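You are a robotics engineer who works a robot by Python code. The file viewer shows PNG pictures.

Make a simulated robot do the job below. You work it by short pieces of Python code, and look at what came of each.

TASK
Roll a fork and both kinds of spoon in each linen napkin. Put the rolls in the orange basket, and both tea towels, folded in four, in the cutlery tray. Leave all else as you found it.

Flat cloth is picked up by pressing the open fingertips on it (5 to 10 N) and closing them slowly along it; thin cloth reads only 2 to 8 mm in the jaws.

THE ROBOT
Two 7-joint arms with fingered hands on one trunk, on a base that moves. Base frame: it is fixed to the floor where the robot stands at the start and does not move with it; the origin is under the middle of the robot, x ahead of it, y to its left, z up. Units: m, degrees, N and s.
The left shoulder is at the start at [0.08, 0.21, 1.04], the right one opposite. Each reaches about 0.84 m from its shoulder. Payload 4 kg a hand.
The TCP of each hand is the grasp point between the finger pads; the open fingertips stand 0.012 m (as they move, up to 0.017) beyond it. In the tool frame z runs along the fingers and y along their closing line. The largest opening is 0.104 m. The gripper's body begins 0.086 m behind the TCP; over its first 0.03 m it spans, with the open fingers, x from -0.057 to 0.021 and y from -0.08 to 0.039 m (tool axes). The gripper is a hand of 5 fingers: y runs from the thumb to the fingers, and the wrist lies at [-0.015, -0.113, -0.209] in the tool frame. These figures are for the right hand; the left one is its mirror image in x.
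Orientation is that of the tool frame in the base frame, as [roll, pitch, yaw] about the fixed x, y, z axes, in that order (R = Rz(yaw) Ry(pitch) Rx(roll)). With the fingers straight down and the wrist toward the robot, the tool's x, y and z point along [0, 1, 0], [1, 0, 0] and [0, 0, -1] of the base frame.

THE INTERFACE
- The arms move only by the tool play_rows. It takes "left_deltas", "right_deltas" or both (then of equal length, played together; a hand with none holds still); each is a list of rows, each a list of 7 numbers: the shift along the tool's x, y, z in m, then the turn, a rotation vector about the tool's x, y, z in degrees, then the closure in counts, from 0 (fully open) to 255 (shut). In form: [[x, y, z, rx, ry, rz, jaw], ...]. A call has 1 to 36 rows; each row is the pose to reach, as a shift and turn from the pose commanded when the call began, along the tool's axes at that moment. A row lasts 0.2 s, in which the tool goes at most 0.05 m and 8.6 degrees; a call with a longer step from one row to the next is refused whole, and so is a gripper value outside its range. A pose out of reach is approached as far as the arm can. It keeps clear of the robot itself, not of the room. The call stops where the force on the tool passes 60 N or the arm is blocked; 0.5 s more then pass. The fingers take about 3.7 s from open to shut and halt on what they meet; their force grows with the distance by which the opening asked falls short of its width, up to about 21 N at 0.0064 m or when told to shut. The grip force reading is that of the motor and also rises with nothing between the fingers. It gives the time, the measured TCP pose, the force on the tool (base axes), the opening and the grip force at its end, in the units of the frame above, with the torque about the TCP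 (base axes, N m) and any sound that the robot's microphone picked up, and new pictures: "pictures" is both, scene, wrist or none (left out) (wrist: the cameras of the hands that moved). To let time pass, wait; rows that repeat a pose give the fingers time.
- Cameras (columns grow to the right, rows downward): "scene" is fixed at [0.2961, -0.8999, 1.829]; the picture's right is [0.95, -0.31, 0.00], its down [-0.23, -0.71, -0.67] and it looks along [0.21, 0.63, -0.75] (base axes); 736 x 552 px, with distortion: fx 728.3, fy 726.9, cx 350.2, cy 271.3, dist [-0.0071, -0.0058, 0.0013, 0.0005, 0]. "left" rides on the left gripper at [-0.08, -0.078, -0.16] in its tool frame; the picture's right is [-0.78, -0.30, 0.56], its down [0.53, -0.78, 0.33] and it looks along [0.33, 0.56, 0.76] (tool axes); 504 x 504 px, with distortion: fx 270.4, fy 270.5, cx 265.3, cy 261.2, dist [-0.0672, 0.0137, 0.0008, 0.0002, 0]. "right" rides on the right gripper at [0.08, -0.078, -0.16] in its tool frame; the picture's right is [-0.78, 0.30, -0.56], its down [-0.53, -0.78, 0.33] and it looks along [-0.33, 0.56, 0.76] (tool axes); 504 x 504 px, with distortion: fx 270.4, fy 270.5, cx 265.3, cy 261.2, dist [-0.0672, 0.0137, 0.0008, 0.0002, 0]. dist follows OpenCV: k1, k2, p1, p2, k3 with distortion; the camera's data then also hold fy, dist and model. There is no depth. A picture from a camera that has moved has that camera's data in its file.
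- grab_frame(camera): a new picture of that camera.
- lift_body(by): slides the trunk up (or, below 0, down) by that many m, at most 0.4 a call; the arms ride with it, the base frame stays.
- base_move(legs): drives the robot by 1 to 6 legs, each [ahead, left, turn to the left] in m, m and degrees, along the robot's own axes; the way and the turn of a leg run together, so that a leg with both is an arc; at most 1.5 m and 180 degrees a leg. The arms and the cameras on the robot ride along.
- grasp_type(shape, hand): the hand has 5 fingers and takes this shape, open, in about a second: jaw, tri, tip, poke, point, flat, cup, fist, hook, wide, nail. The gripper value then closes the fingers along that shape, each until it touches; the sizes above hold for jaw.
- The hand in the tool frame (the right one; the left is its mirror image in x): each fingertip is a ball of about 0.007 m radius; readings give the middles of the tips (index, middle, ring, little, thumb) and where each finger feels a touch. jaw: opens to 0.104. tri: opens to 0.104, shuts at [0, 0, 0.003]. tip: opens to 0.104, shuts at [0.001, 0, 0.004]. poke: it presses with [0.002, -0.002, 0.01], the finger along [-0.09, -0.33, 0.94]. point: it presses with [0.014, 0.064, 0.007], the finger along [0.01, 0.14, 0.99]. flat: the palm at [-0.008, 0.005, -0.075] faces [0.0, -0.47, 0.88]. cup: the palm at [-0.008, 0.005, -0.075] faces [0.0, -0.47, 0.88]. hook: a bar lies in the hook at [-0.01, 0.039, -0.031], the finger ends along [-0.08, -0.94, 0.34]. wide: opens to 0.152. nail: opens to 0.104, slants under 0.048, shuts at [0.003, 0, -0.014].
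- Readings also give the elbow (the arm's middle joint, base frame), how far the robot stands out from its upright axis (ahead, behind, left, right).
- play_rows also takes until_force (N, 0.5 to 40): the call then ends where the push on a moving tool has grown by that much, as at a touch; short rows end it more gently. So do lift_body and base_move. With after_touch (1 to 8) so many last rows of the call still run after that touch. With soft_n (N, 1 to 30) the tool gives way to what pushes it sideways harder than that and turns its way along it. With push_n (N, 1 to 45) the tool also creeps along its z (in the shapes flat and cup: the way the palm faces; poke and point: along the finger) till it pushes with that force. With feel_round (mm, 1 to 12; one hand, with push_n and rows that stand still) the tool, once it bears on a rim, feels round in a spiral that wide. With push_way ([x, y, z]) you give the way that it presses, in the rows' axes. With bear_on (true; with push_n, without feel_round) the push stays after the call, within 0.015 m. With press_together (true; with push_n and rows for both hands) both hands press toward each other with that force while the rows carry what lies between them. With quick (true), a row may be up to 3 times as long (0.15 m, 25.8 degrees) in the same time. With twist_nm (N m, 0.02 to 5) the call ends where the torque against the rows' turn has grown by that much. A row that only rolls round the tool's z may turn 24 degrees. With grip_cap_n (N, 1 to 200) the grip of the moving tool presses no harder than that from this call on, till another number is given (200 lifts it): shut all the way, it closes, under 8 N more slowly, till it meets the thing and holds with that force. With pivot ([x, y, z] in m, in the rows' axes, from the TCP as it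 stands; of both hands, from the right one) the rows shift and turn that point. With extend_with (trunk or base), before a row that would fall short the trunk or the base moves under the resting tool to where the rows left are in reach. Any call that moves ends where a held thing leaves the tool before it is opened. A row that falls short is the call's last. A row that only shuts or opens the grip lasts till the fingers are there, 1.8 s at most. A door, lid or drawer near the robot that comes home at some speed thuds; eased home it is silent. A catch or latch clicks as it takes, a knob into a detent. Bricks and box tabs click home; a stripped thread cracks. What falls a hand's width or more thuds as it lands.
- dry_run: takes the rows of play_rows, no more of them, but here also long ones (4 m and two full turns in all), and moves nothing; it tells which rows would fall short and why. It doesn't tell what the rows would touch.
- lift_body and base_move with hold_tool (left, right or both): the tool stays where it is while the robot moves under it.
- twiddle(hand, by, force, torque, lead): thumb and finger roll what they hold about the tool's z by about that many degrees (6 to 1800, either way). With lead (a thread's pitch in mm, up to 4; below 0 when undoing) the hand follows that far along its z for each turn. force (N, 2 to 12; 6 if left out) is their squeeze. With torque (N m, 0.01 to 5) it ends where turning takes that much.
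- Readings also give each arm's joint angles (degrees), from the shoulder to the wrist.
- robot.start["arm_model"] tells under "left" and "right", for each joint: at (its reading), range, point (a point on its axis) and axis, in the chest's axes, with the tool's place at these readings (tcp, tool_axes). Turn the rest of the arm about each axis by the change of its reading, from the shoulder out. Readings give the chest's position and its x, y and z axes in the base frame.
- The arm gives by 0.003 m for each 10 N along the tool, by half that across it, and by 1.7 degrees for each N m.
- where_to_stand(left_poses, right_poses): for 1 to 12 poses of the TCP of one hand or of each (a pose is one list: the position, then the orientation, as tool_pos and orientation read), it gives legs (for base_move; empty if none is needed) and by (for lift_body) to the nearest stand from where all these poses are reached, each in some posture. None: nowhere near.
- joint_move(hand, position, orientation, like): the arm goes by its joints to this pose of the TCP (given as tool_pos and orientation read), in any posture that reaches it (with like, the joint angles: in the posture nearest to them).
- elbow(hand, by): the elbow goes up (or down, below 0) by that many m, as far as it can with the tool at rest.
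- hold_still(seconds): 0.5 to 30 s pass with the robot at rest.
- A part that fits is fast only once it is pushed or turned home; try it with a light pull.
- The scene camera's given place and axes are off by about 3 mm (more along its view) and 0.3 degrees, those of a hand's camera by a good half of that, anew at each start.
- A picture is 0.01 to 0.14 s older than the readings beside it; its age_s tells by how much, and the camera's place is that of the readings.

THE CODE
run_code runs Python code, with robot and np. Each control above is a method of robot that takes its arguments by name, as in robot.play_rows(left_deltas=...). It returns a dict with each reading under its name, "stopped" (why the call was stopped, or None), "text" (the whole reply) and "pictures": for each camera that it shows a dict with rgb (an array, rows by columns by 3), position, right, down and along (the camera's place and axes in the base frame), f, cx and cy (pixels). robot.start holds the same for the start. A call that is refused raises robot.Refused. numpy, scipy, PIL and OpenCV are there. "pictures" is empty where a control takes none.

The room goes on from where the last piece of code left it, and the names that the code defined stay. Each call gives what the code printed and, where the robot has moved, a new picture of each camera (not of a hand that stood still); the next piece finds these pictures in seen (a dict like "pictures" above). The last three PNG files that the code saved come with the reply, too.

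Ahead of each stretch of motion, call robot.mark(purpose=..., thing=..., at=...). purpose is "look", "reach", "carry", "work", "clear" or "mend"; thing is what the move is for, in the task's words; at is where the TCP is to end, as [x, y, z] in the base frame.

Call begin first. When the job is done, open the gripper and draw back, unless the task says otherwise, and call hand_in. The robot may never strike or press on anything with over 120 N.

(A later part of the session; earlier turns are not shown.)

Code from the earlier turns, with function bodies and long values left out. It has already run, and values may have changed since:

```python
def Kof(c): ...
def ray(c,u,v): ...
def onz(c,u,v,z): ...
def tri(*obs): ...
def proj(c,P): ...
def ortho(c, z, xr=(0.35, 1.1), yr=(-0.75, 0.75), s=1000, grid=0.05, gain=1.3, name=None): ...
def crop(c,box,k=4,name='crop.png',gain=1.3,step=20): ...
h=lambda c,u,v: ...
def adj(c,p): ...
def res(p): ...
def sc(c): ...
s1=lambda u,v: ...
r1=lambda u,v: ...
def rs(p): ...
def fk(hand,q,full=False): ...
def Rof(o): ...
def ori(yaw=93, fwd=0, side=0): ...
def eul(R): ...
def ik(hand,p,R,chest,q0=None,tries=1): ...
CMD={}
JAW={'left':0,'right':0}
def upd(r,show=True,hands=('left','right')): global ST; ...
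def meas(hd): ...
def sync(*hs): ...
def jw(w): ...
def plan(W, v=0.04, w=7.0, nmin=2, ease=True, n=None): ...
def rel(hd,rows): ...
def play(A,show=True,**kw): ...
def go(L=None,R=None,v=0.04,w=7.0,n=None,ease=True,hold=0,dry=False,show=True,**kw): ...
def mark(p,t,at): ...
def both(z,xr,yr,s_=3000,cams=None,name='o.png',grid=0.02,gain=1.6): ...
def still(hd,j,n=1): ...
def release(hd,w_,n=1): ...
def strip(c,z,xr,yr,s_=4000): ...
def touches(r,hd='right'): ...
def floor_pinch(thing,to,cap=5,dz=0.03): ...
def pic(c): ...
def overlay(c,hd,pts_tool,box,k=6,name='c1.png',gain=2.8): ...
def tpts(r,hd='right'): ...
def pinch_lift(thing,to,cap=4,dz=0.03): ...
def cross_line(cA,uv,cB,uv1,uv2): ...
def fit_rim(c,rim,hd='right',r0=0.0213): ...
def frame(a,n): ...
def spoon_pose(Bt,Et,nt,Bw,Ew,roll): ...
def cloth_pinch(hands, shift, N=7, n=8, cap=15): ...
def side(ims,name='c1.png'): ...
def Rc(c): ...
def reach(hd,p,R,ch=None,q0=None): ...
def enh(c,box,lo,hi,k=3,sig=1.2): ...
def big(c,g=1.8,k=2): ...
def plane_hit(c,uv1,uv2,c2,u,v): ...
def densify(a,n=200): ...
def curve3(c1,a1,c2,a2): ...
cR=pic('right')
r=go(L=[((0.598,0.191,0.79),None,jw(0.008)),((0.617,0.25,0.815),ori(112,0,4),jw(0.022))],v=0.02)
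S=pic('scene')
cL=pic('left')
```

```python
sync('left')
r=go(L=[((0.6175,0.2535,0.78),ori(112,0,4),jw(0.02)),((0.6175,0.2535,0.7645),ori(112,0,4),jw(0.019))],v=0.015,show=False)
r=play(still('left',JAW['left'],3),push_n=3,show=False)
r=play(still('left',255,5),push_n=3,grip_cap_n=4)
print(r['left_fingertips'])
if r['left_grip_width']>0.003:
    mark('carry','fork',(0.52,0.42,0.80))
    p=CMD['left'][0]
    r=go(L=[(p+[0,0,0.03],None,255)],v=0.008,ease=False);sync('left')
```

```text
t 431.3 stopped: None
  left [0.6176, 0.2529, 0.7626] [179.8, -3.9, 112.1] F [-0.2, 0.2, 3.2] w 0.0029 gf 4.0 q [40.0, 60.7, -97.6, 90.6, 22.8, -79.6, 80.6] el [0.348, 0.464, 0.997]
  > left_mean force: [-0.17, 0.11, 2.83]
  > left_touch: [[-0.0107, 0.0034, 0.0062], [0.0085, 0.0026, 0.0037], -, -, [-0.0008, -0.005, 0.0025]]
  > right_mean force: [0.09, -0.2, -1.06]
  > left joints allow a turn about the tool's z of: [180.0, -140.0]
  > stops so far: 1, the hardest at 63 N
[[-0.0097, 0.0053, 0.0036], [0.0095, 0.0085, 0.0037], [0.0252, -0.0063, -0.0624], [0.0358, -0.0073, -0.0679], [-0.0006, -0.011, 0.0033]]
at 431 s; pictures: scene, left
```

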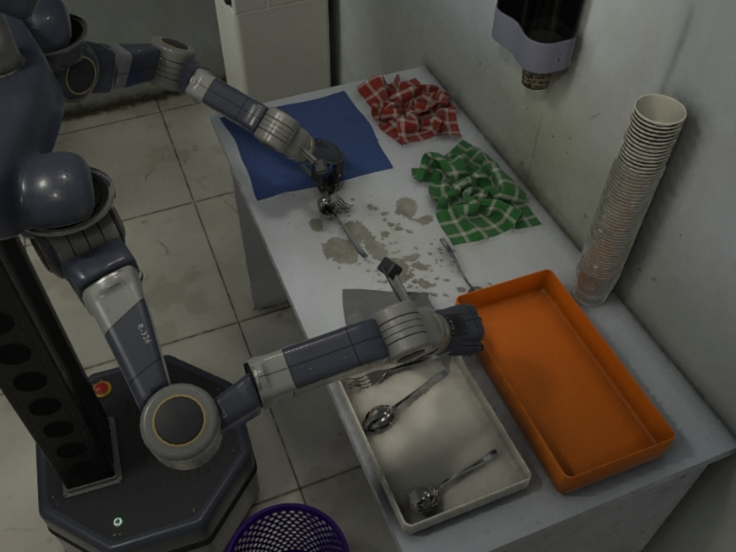

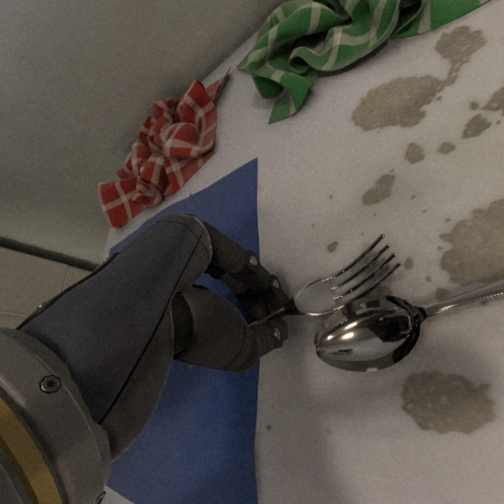

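```python
mark('carry','fork',(0.52,0.424,0.765))
p=CMD['left'][0]
r=go(L=[(p+[0,0,0.032],None,255)],v=0.008,ease=False);sync('left')
S=pic('scene');cL=pic('left')
both(0.751,(0.42,0.82),(0.22,0.66),1800,[S,cL],'o.png',gain=1.9)
```

```text
t 432.8 stopped: None
  left [0.6176, 0.2532, 0.7941] [179.8, -3.9, 112.0] F [-1.1, -1.1, 0.1] w 0.0029 gf 3.8 q [40.1, 63.1, -94.3, 93.7, 25.6, -83.5, 78.7] el [0.351, 0.468, 1.007]
  > left_touch: [[-0.0085, 0.0006, 0.0026], [0.0093, 0.0034, 0.004], -, -, [0.0003, -0.0056, 0.0033]]
  > left joints allow a turn about the tool's z of: [200.0, -120.0]
  > stops so far: 1, the hardest at 63 N
at 433 s; pictures: scene, left, o.png
```

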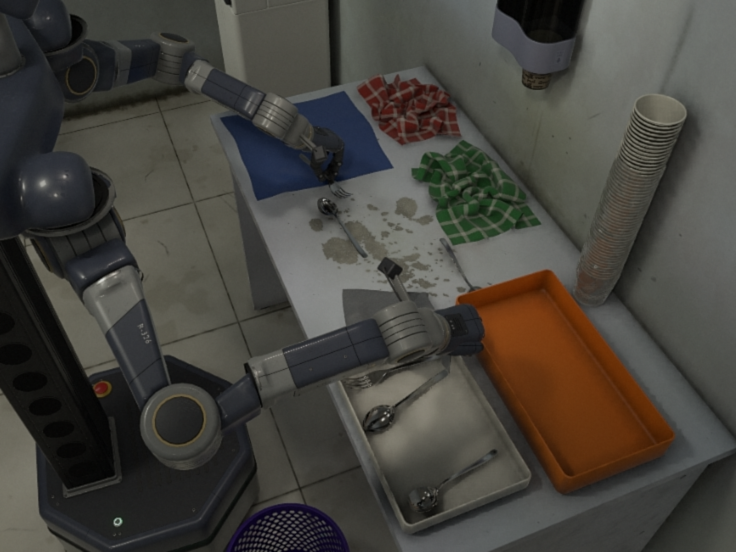

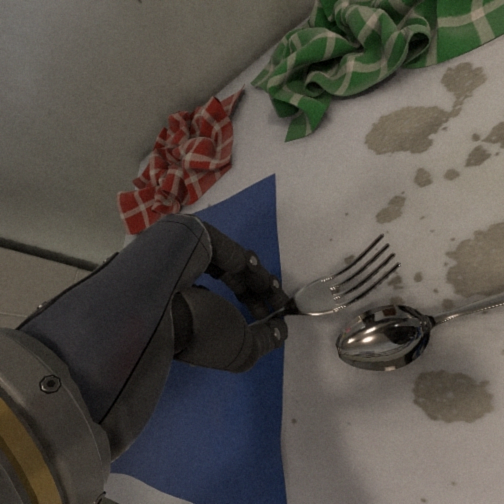

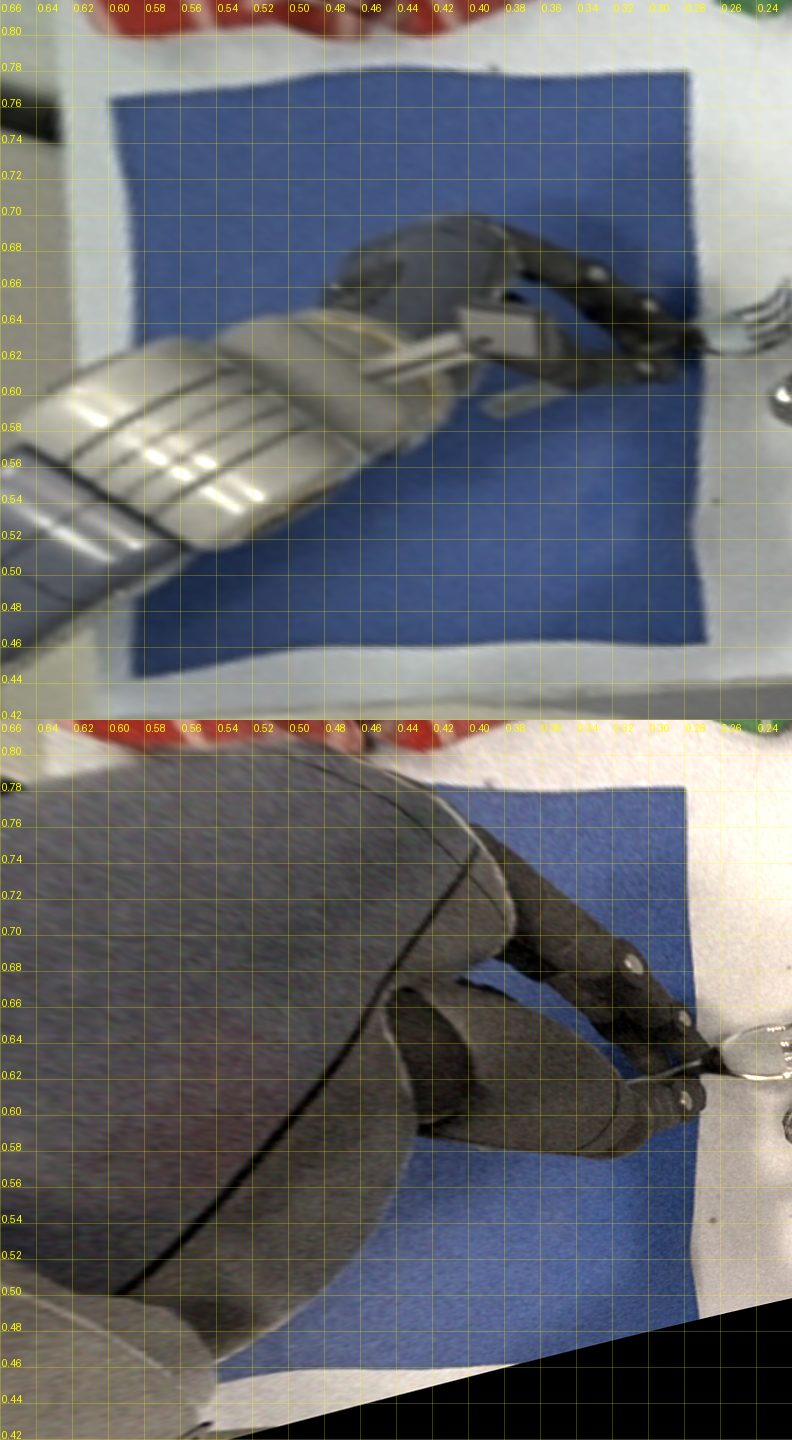

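```python
r=go(L=[((0.56,0.36,0.80),ori(104,0,2),255),((0.519,0.424,0.785),ori(99,0,3),255),((0.519,0.424,0.766),ori(99,0,3),255)],v=0.025,show=False)
print(r['stopped'],r['left_tool_pos'],r['left_contact_force'])
if not r['stopped']:
    mark('clear','fork',(0.519,0.424,0.80))
    play(still('left',jw(0.02),1),show=False)
    mark('reach','oval spoon',(0.61,0.143,0.815))
    r=go(L=[((0.521,0.42,0.80),None,None),((0.58,0.25,0.83),ori(99,0,-2),None),((0.61,0.145,0.815),ori(99,0,0),jw(0.022))],v=0.04)
S=pic('scene');cL=pic('left')
both(0.767,(0.55,0.67),(0.02,0.24),4000,[cL,S],'o.png',gain=1.9)
```

```text
None [0.5184, 0.4249, 0.7655] [-0.9, -0.6, 0.9]
t 439.9 stopped: None
  left [0.6097, 0.1446, 0.815] [-179.8, -0.2, 99.2] F [-0.9, -0.2, 0.7] w 0.0198 gf 0.1 q [27.7, 66.3, -92.4, 94.3, 30.0, -81.6, 79.1] el [0.393, 0.425, 1.02]
  > left joints allow a turn about the tool's z of: [200.0, -130.0]
  > stops so far: 1, the hardest at 63 N
at 440 s; pictures: scene, left, o.png
```

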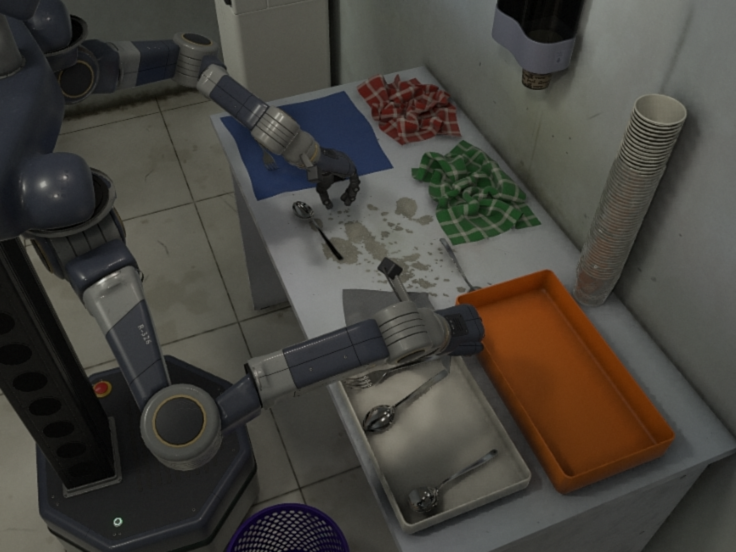

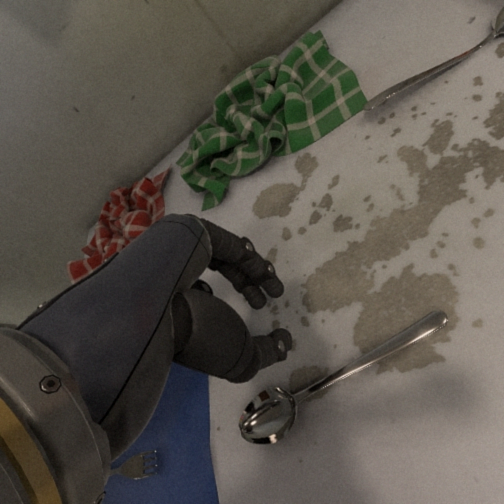

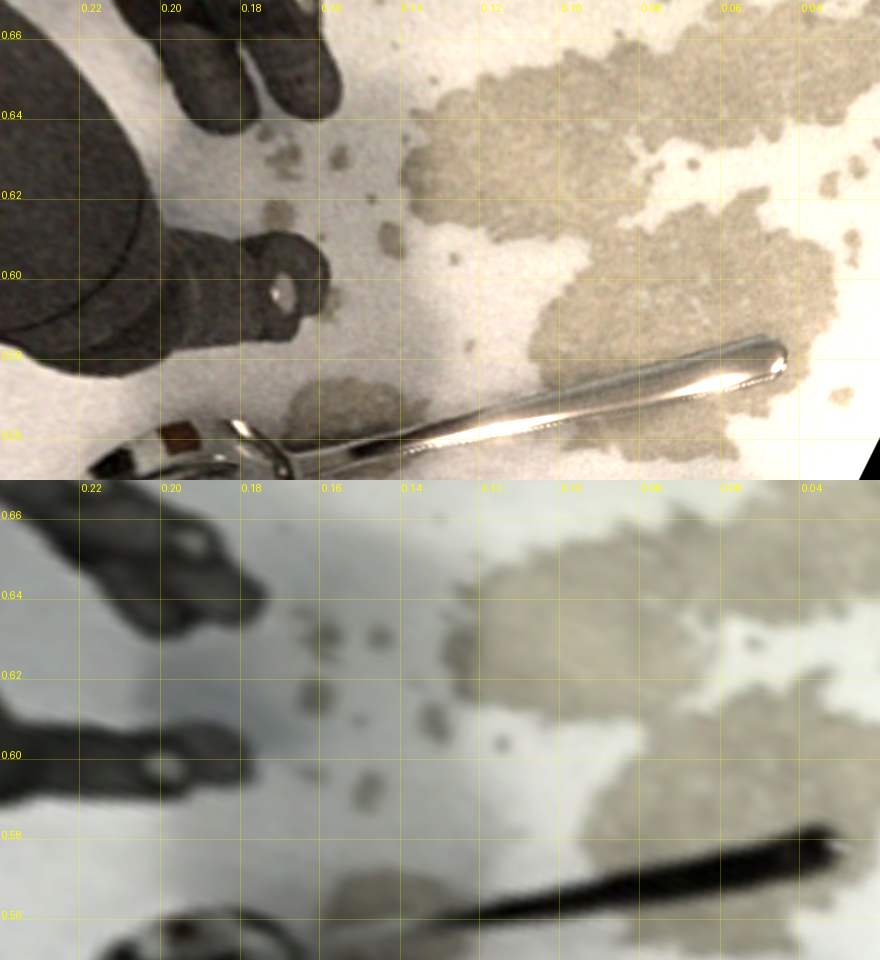

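```python
S=pic('scene');cL=pic('left')
both(0.767,(0.50,0.62),(0.02,0.24),4000,[cL,S],'o.png',gain=1.9)
crop(S,(230,120,360,270),6,'c0.png',gain=1.9,step=10)
```

```text
at 440 s; pictures: o.png, c0.png
```

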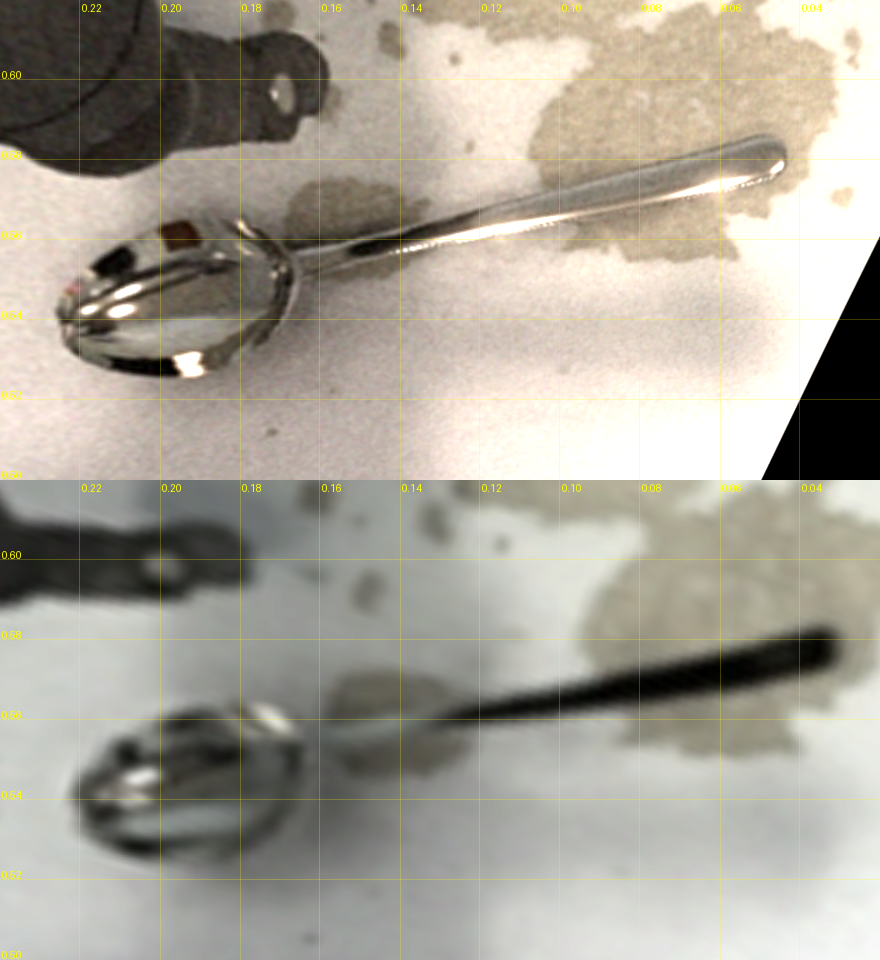

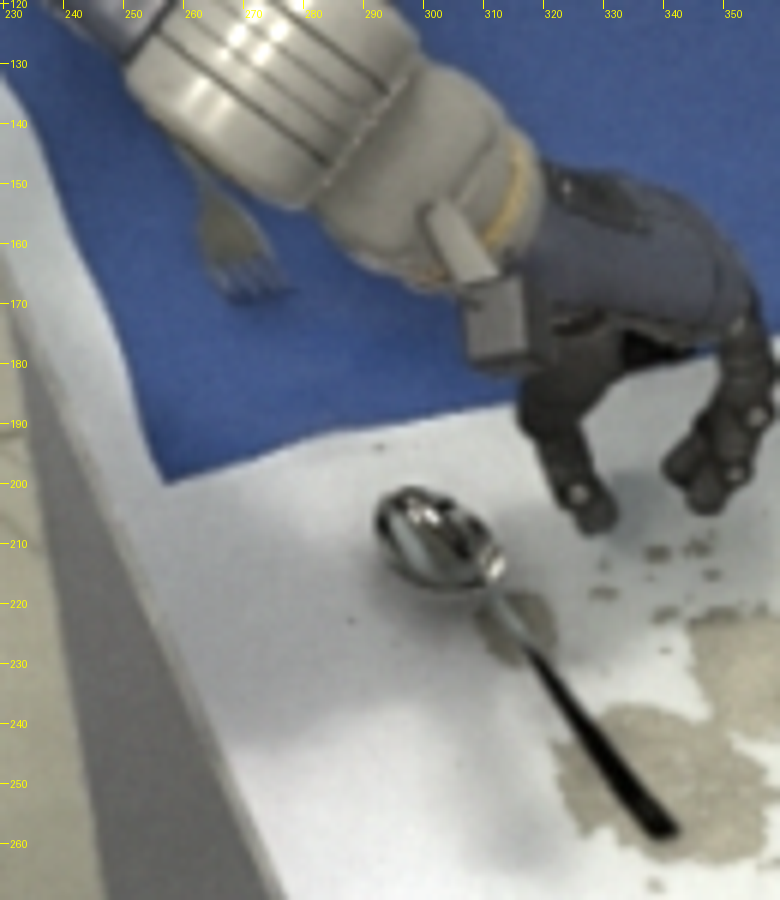

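```python
cL0=cL
mark('reach','oval spoon',(0.558,0.146,0.771))
r=go(L=[((0.562,0.155,0.80),ori(102,0,0),jw(0.022))],v=0.025,show=False)
cL=pic('left');S=pic('scene')
side([crop(cL0,(230,360,330,455),8,None,gain=2.0,step=10),crop(cL,(200,290,340,385),7,None,gain=2.2,step=10)],'c1.png')
```

```text
at 442 s; pictures: scene, left, c1.png
```

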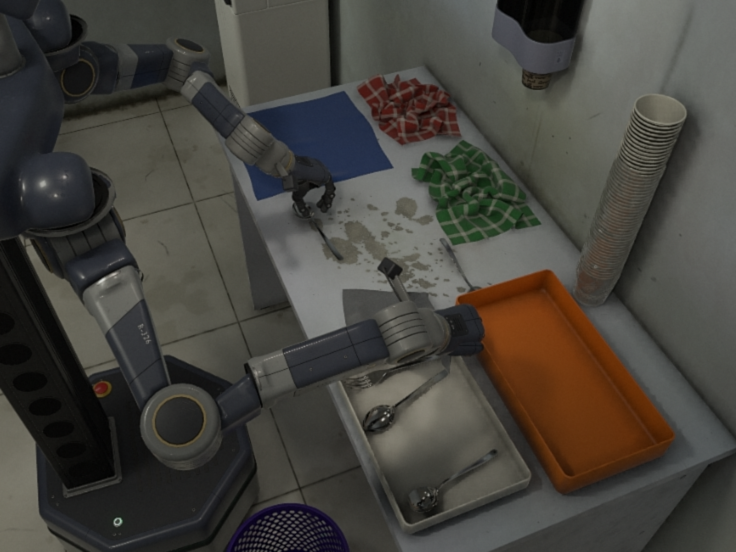

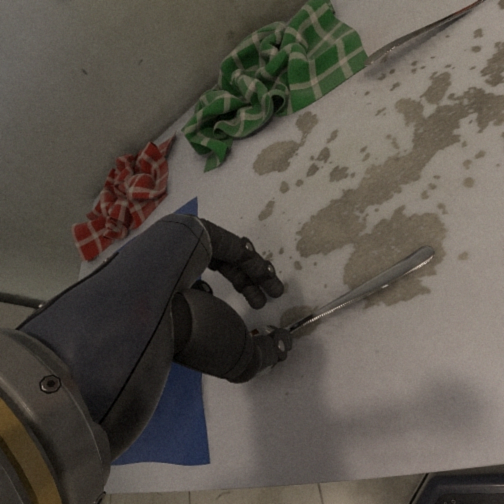

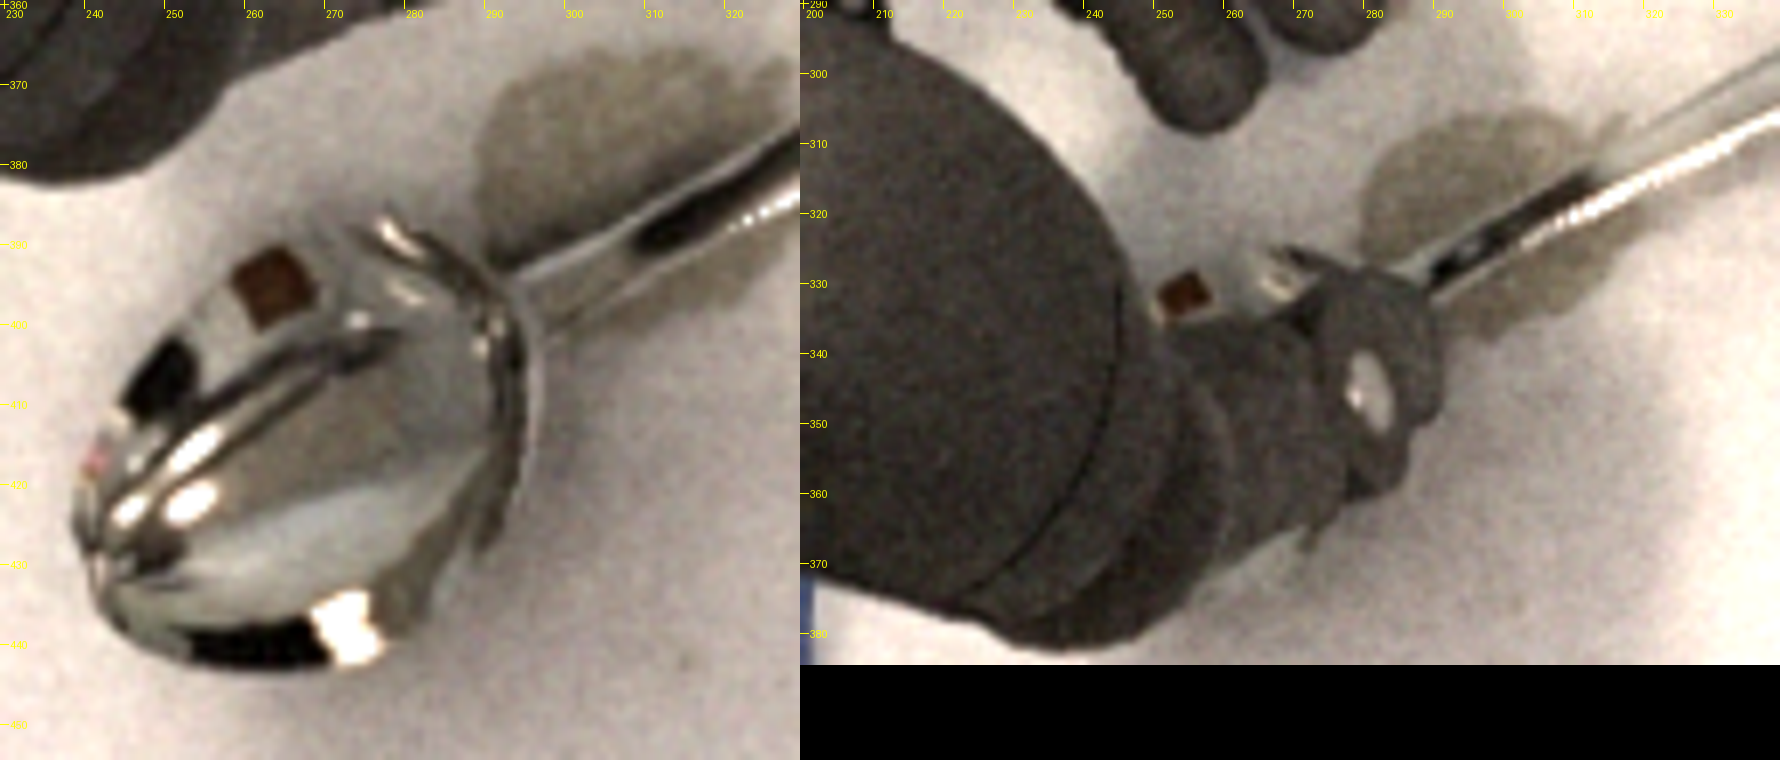

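```python
for u,v in((296,397),(305,392.5),(315,387),(328,380.5)):
    print(plane_hit(cL,(292,329.5),(325,308.5),cL0,u,v))
print('end',tri((cL0,446,317),(cL,433,252)))
ims=[]
import time
for i in range(4):
    c=pic('left');ims.append(crop(c,(240,235,445,365),2,None,gain=2.2,step=0));time.sleep(0.2)
side(ims,'c1.png')
```

```text
[0.5549 0.1707 0.7561]
[0.5566 0.1603 0.7589]
[0.5588 0.1499 0.7604]
[0.5609 0.1364 0.7642]
end (array([0.5824, 0.0434, 0.7509]), [0.0, 0.0])
at 442 s; pictures: c1.png
```

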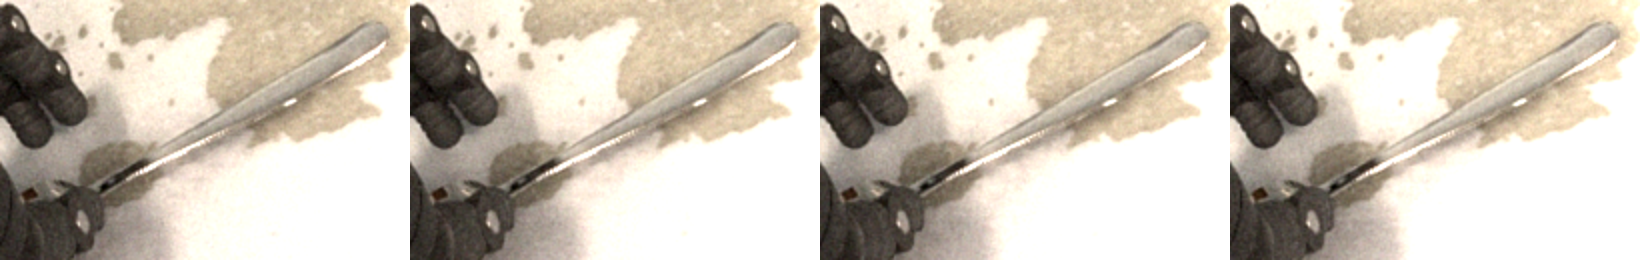

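```python
r=go(L=[((0.5592,0.150,0.782),ori(102,0,0),jw(0.02)),((0.5592,0.150,0.768),ori(102,0,0),jw(0.018))],v=0.015,show=False)
r=play(still('left',255,6),grip_cap_n=6)
print(r['left_fingertips'])
```

```text
t 445.0 stopped: None
  left [0.5589, 0.1496, 0.7682] [-179.8, -0.2, 101.9] F [-1.1, -0.1, 0.7] w 0.0 gf 5.4 q [31.7, 59.4, -101.4, 100.2, 20.7, -83.3, 88.4] el [0.37, 0.433, 0.991]
  > left_mean force: [-1.09, -0.09, 0.76]
  > left_touch: [[-0.0076, -0.0012, 0.0029], [0.0096, 0.003, 0.0012], -, -, [0.0002, -0.0055, 0.0022]]
  > right_mean force: [0.06, -0.88, -1.31]
  > left joints allow a turn about the tool's z of: [60.0, -100.0]
  > stops so far: 1, the hardest at 63 N
[[-0.008, 0.0031, 0.0034], [0.0083, 0.0074, 0.0027], [0.0249, -0.0065, -0.0639], [0.037, -0.0061, -0.0687], [0.0004, -0.0109, 0.0028]]
at 445 s; pictures: scene, left
```

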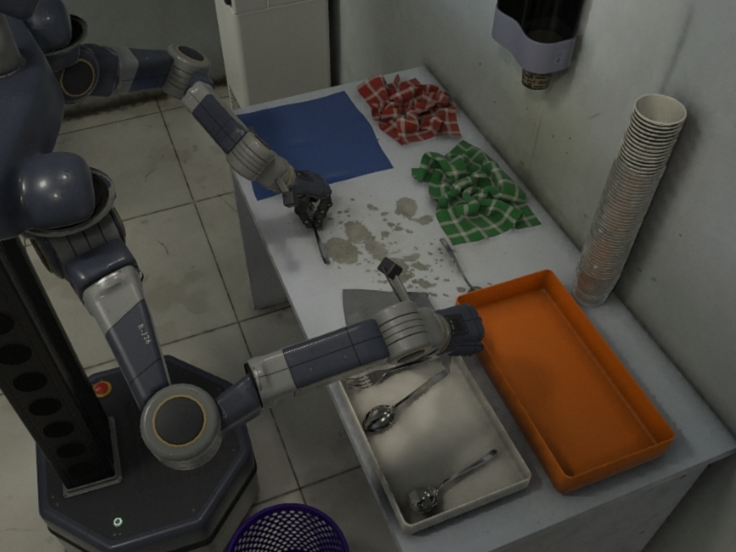

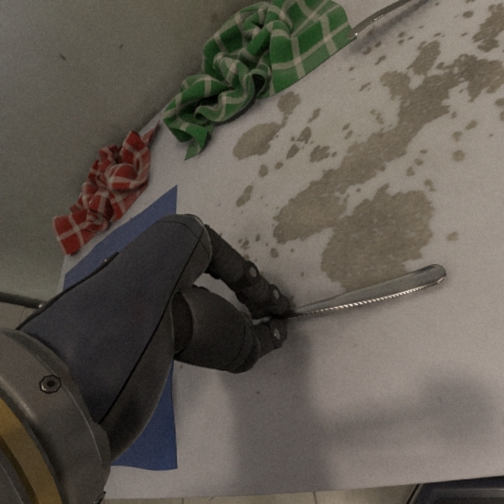

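```python
mark('carry','oval spoon',(0.52,0.413,0.776))
r=go(L=[((0.565,0.155,0.795),None,255)],v=0.007,ease=False)
WP=[((0.60,0.24,0.80),ori(60,0,0),255),((0.61,0.33,0.80),ori(0,0,0),255),((0.57,0.40,0.80),ori(-55,0,0),255),((0.52,0.413,0.80),ori(-77,0,0),255),((0.52,0.413,0.776),ori(-77,0,0),255)]
go(L=WP,v=0.03,w=7,dry=True);
```

```text
t 446.4 stopped: None
  left [0.5646, 0.1552, 0.795] [-179.8, -0.1, 101.9] F [-1.0, 0.4, 0.2] w 0.0 gf 6.5 q [32.3, 61.7, -97.9, 102.3, 23.9, -85.7, 85.8] el [0.373, 0.438, 1.001]
  > left_touch: [[-0.007, -0.0019, 0.0], [0.0104, 0.0017, 0.0002], -, -, [-0.0019, -0.0033, -0.0011]]
  > left joints allow a turn about the tool's z of: [60.0, -100.0]
  > stops so far: 1, the hardest at 63 N
29 rows; every row is in reach
left fingertips at the last pose, as now bent (base frame): [[0.516, 0.42, 0.772], [0.517, 0.403, 0.772], [0.53, 0.39, 0.842], [0.533, 0.378, 0.847], [0.528, 0.415, 0.774]]
at 446 s; pictures: scene, left
```

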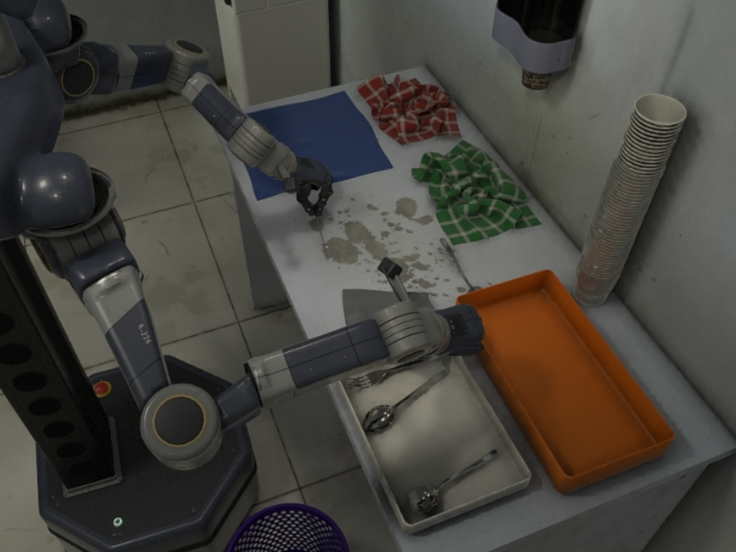

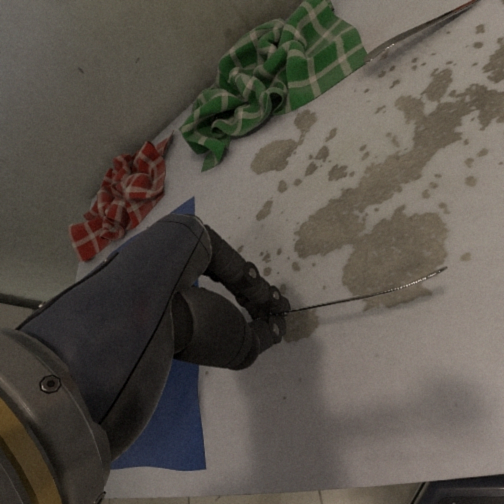

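```python
S=pic('scene');cL=pic('left')
side([crop(S,(280,160,360,275),8,None,gain=2.2,step=10),crop(cL,(200,250,460,390),4,None,gain=2.4,step=10)],'c1.png')
p,R=meas('left')
E=tri((S,327,262),(cL,446,269));print(E,R.inv().apply(E[0]-p))
for f in(15,25,35):print(f,reach('left',(0.52,0.413,0.776),ori(-77,f,0),q0=[60,80,-70,60,100,-70,-100]))
```

```text
(array([0.5591, 0.0416, 0.7591]), [0.0069, 0.0069]) [-0.11008699 -0.02868178  0.03580825]
15 ([28, 76, -116, 24, 116, -115, -171], np.float64(0.0193), 0, [0.41, 0.43, 1.07])
25 ([8, 71, -83, 2, 81, -115, -172], np.float64(0.135), 0, [0.44, 0.34, 1.04])
35 ([-4, 69, -86, 2, 86, -115, -172], np.float64(0.2333), 0, [0.44, 0.28, 1.03])
at 446 s; pictures: c1.png
```

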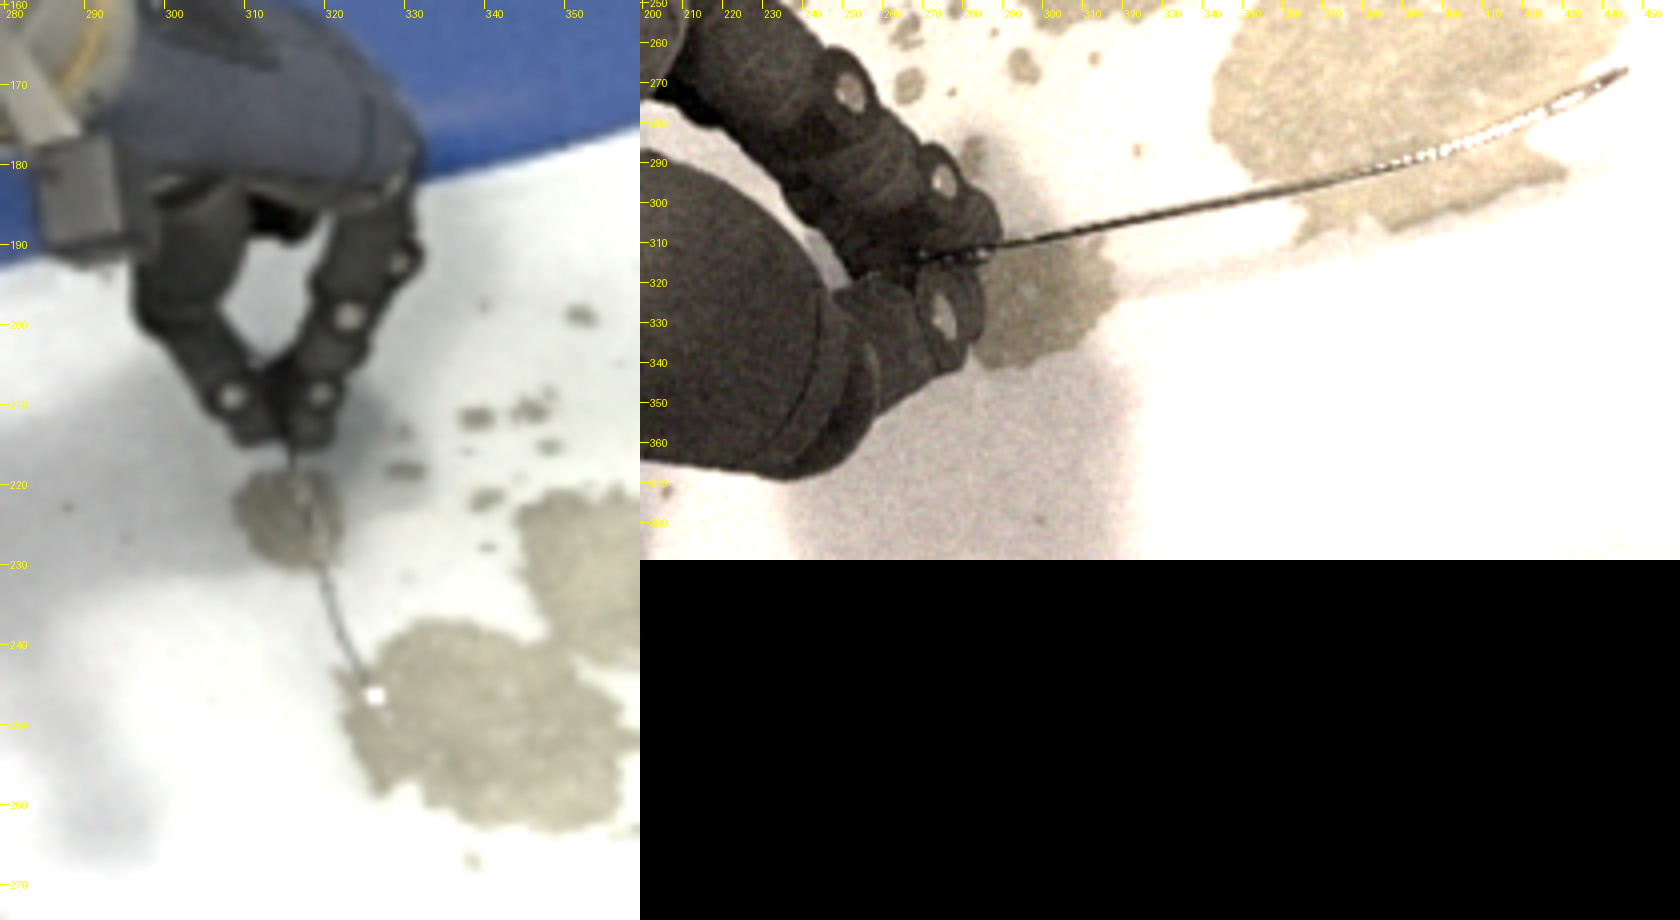

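```python
WP=[((0.60,0.24,0.80),ori(60,0,0),255),((0.61,0.32,0.802),ori(0,0,0),255),((0.56,0.39,0.805),ori(-58,2,0),255),((0.506,0.41,0.80),ori(-76,5,0),255)]
r=go(L=WP,v=0.03,w=7,grip_cap_n=7)
S=pic('scene');cL=pic('left')
side([crop(S,(220,90,330,200),7,None,gain=2.2,step=10),crop(cL,(160,230,480,450),3,None,gain=2.6,step=20)],'c1.png')
```

```text
t 452.3 stopped: None
  left [0.5062, 0.4102, 0.7998] [174.6, -0.1, -76.0] F [0.0, 1.0, 0.0] w 0.0 gf 6.8 q [44.4, 78.5, -102.1, 53.3, 105.3, -112.1, -154.8] el [0.356, 0.5, 1.083]
  > left_touch: [[-0.006, -0.0025, -0.0024], -, -, -, [-0.0016, -0.0038, -0.002]]
  > left joints allow a turn about the tool's z of: [20.0, -310.0]
  > stops so far: 1, the hardest at 63 N
at 452 s; pictures: scene, left, c1.png
```

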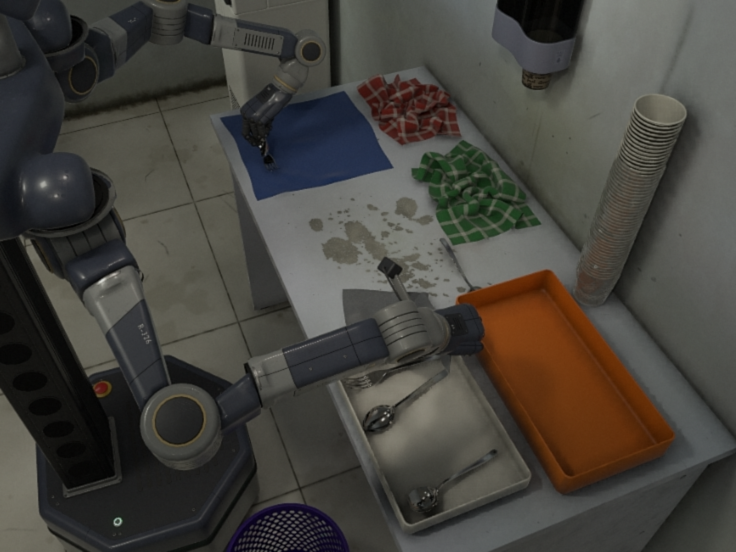

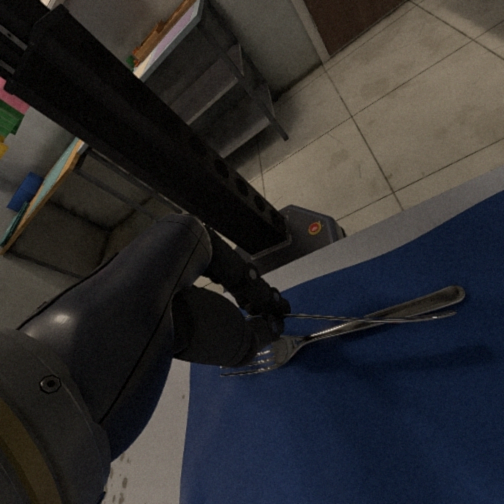

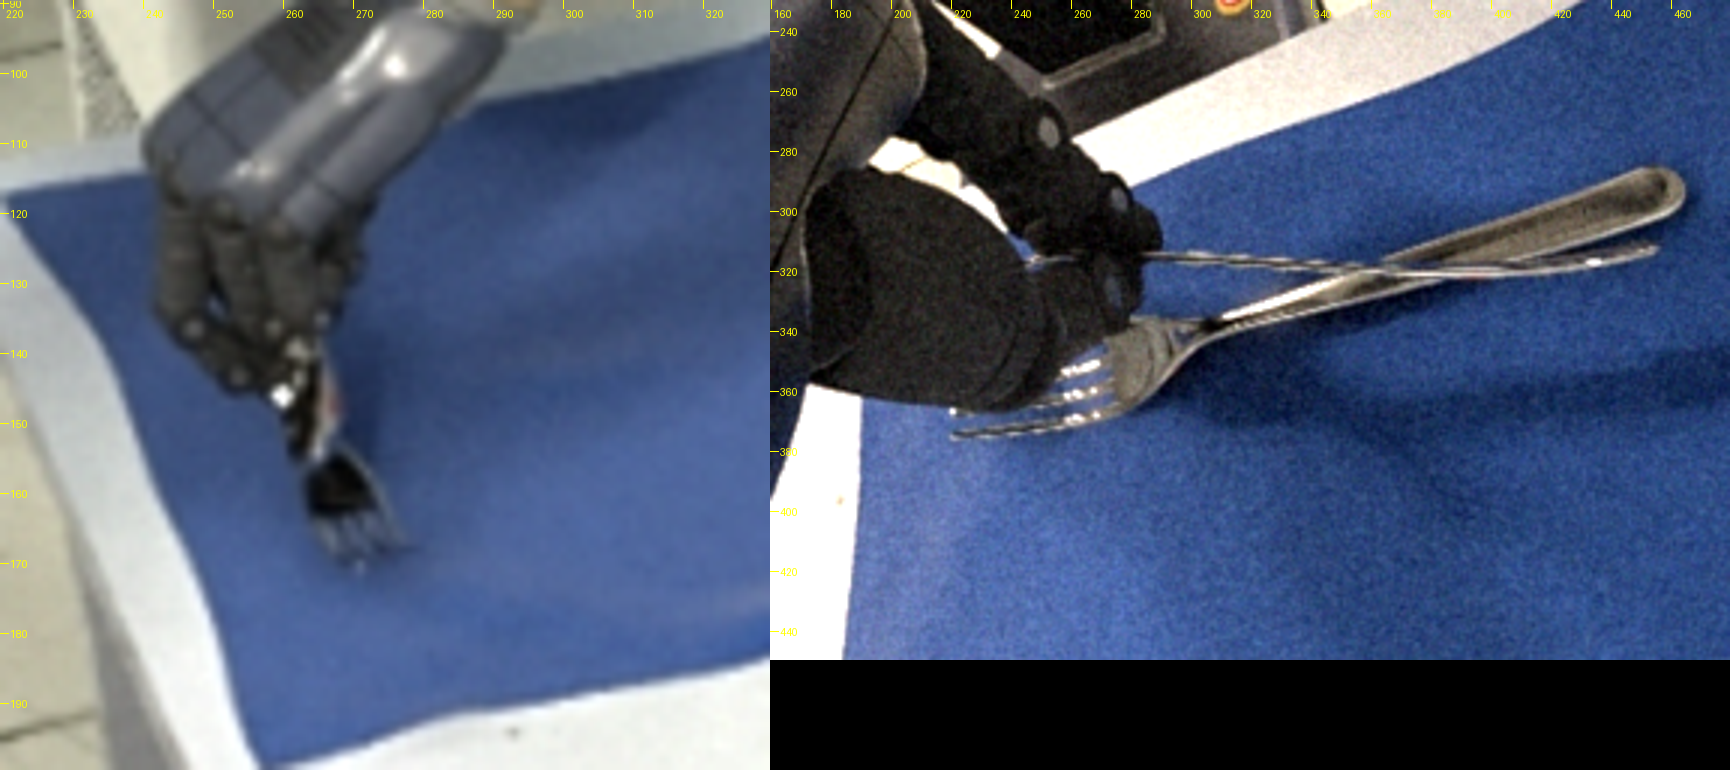

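```python
print('fork end',onz(cL,462,293,0.754).round(4),'neck',onz(cL,305,338,0.761).round(4),'head',onz(cL,275,352,0.754).round(4),onz(S,268,161,0.754).round(4),'tips',onz(S,272,169,0.762).round(4))
for z in(0.78,0.79,0.80):print(z,'spoon end',onz(cL,455,312,z).round(4),'tip',onz(S,264,156,z).round(4),'bowl',onz(S,263,147,z).round(4))
p,R=meas('left');print([(p+R.apply(t)).round(4) for t in tpts(r,'left') if t])
```

```text
fork end [0.5126 0.5258 0.754 ] neck [0.5186 0.4149 0.761 ] head [0.5224 0.3814 0.754 ] [0.5159 0.3849 0.754 ] tips [0.5161 0.3455 0.762 ]
0.78 spoon end [0.5302 0.517  0.78  ] tip [0.5062 0.3735 0.78  ] bowl [0.5115 0.4054 0.78  ]
0.79 spoon end [0.5329 0.5166 0.79  ] tip [0.5042 0.3614 0.79  ] bowl [0.5095 0.3929 0.79  ]
0.8 spoon end [0.5356 0.5163 0.8   ] tip [0.5022 0.3492 0.8   ] bowl [0.5075 0.3805 0.8   ]
[array([0.5074, 0.4167, 0.8019]), array([0.5097, 0.4127, 0.8014])]
at 452 s; pictures: none, as the robot has not moved
```

```python
r=go(L=[((0.506,0.411,0.785),ori(-66,6,0),255),((0.506,0.411,0.775),ori(-65,6,0),255)],v=0.008,w=4)
mark('clear','oval spoon',(0.506,0.411,0.82))
r=play(still('left',jw(0.022),2),show=False)
r=go(L=[((0.506,0.411,0.81),None,None)],v=0.015,show=False)
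S=pic('scene');cL=pic('left')
both(0.76,(0.44,0.60),(0.26,0.60),3000,[cL,S],'o.png',gain=2.4)
```

```text
t 453.9 stopped: None
  left [0.5059, 0.4113, 0.7746] [173.8, 0.0, -64.9] F [-0.2, -0.8, 0.8] w 0.0 gf 7.0 q [45.1, 75.0, -102.2, 47.9, 107.8, -108.8, -150.1] el [0.351, 0.499, 1.068]
  > left_touch: [[-0.0059, -0.0032, -0.0028], -, -, -, [-0.0013, -0.0037, -0.0017]]
  > left joints allow a turn about the tool's z of: [30.0, -300.0]
  > stops so far: 1, the hardest at 63 N
at 457 s; pictures: scene, left, o.png
```

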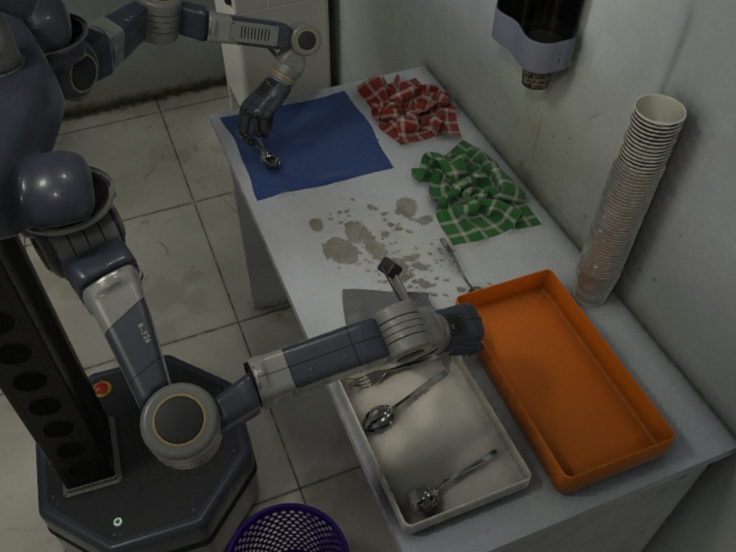

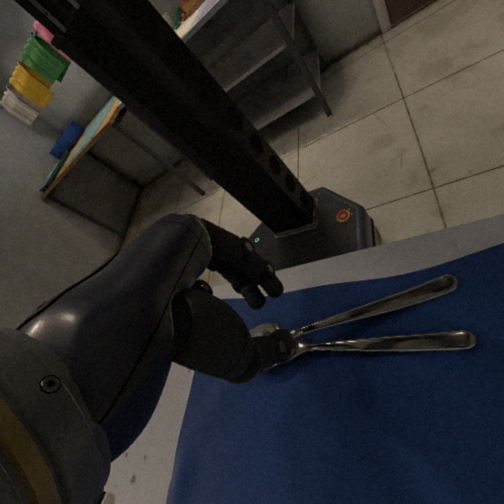

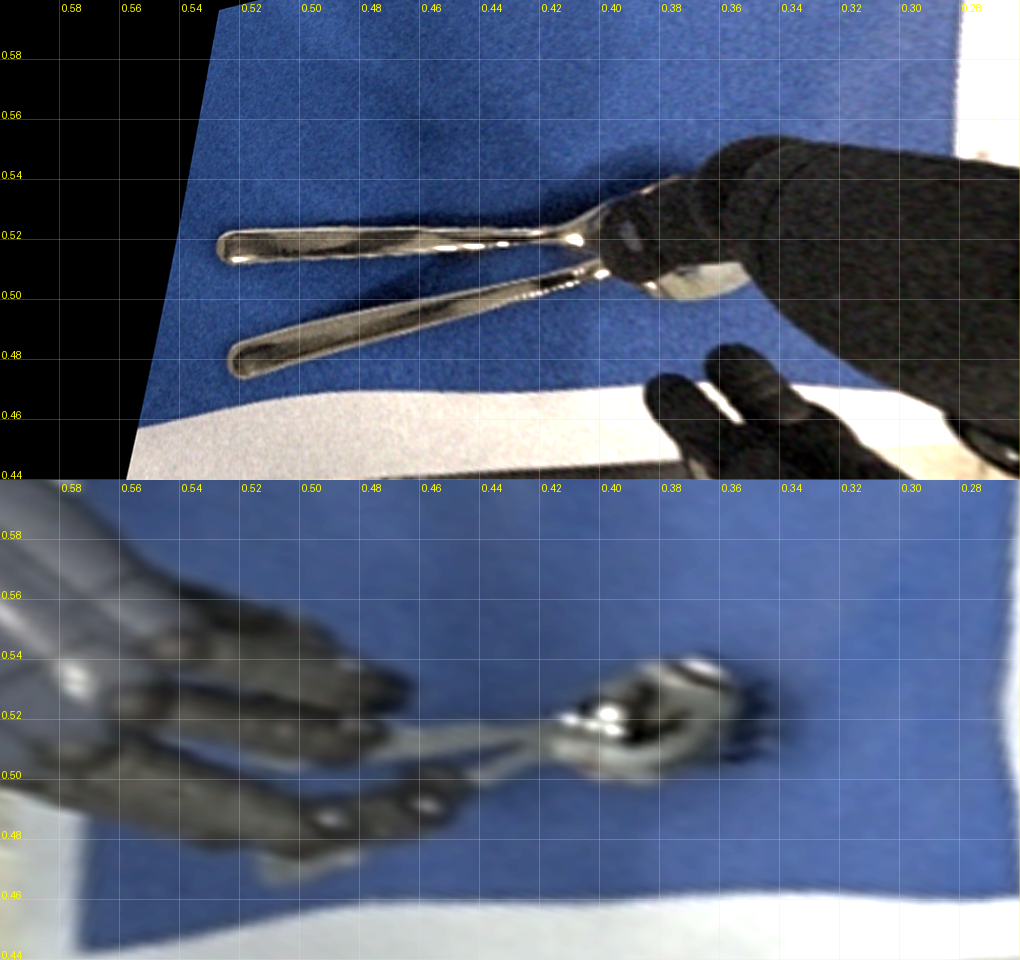

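```python
mark('mend','oval spoon',(0.511,0.47,0.768))
r=go(L=[((0.499,0.475,0.795),ori(-68,1,0),jw(0.06)),((0.499,0.476,0.768),ori(-68,0,0),jw(0.06))],v=0.02,show=False)
r=go(L=[((0.511,0.469,0.768),None,jw(0.024))],n=8,ease=False,hold=1,show=False)
mark('clear','oval spoon',(0.55,0.36,0.90))
r=go(L=[((0.509,0.469,0.80),None,jw(0.032)),((0.56,0.40,0.88),ori(-20,2,-4),jw(0.036))],v=0.03)
S=pic('scene');cL=pic('left')
both(0.76,(0.44,0.60),(0.26,0.60),3000,[cL,S],'o.png',gain=2.2)
```

```text
t 463.9 stopped: None
  left [0.5599, 0.4004, 0.8801] [178.0, 4.2, -20.1] F [0.1, 1.1, 1.0] w 0.0352 gf 0.1 q [51.8, 84.1, -91.3, 52.3, 122.0, -101.5, -105.8] el [0.328, 0.526, 1.108]
  > left joints allow a turn about the tool's z of: [70.0, -90.0]
  > stops so far: 1, the hardest at 63 N
at 464 s; pictures: scene, left, o.png
```

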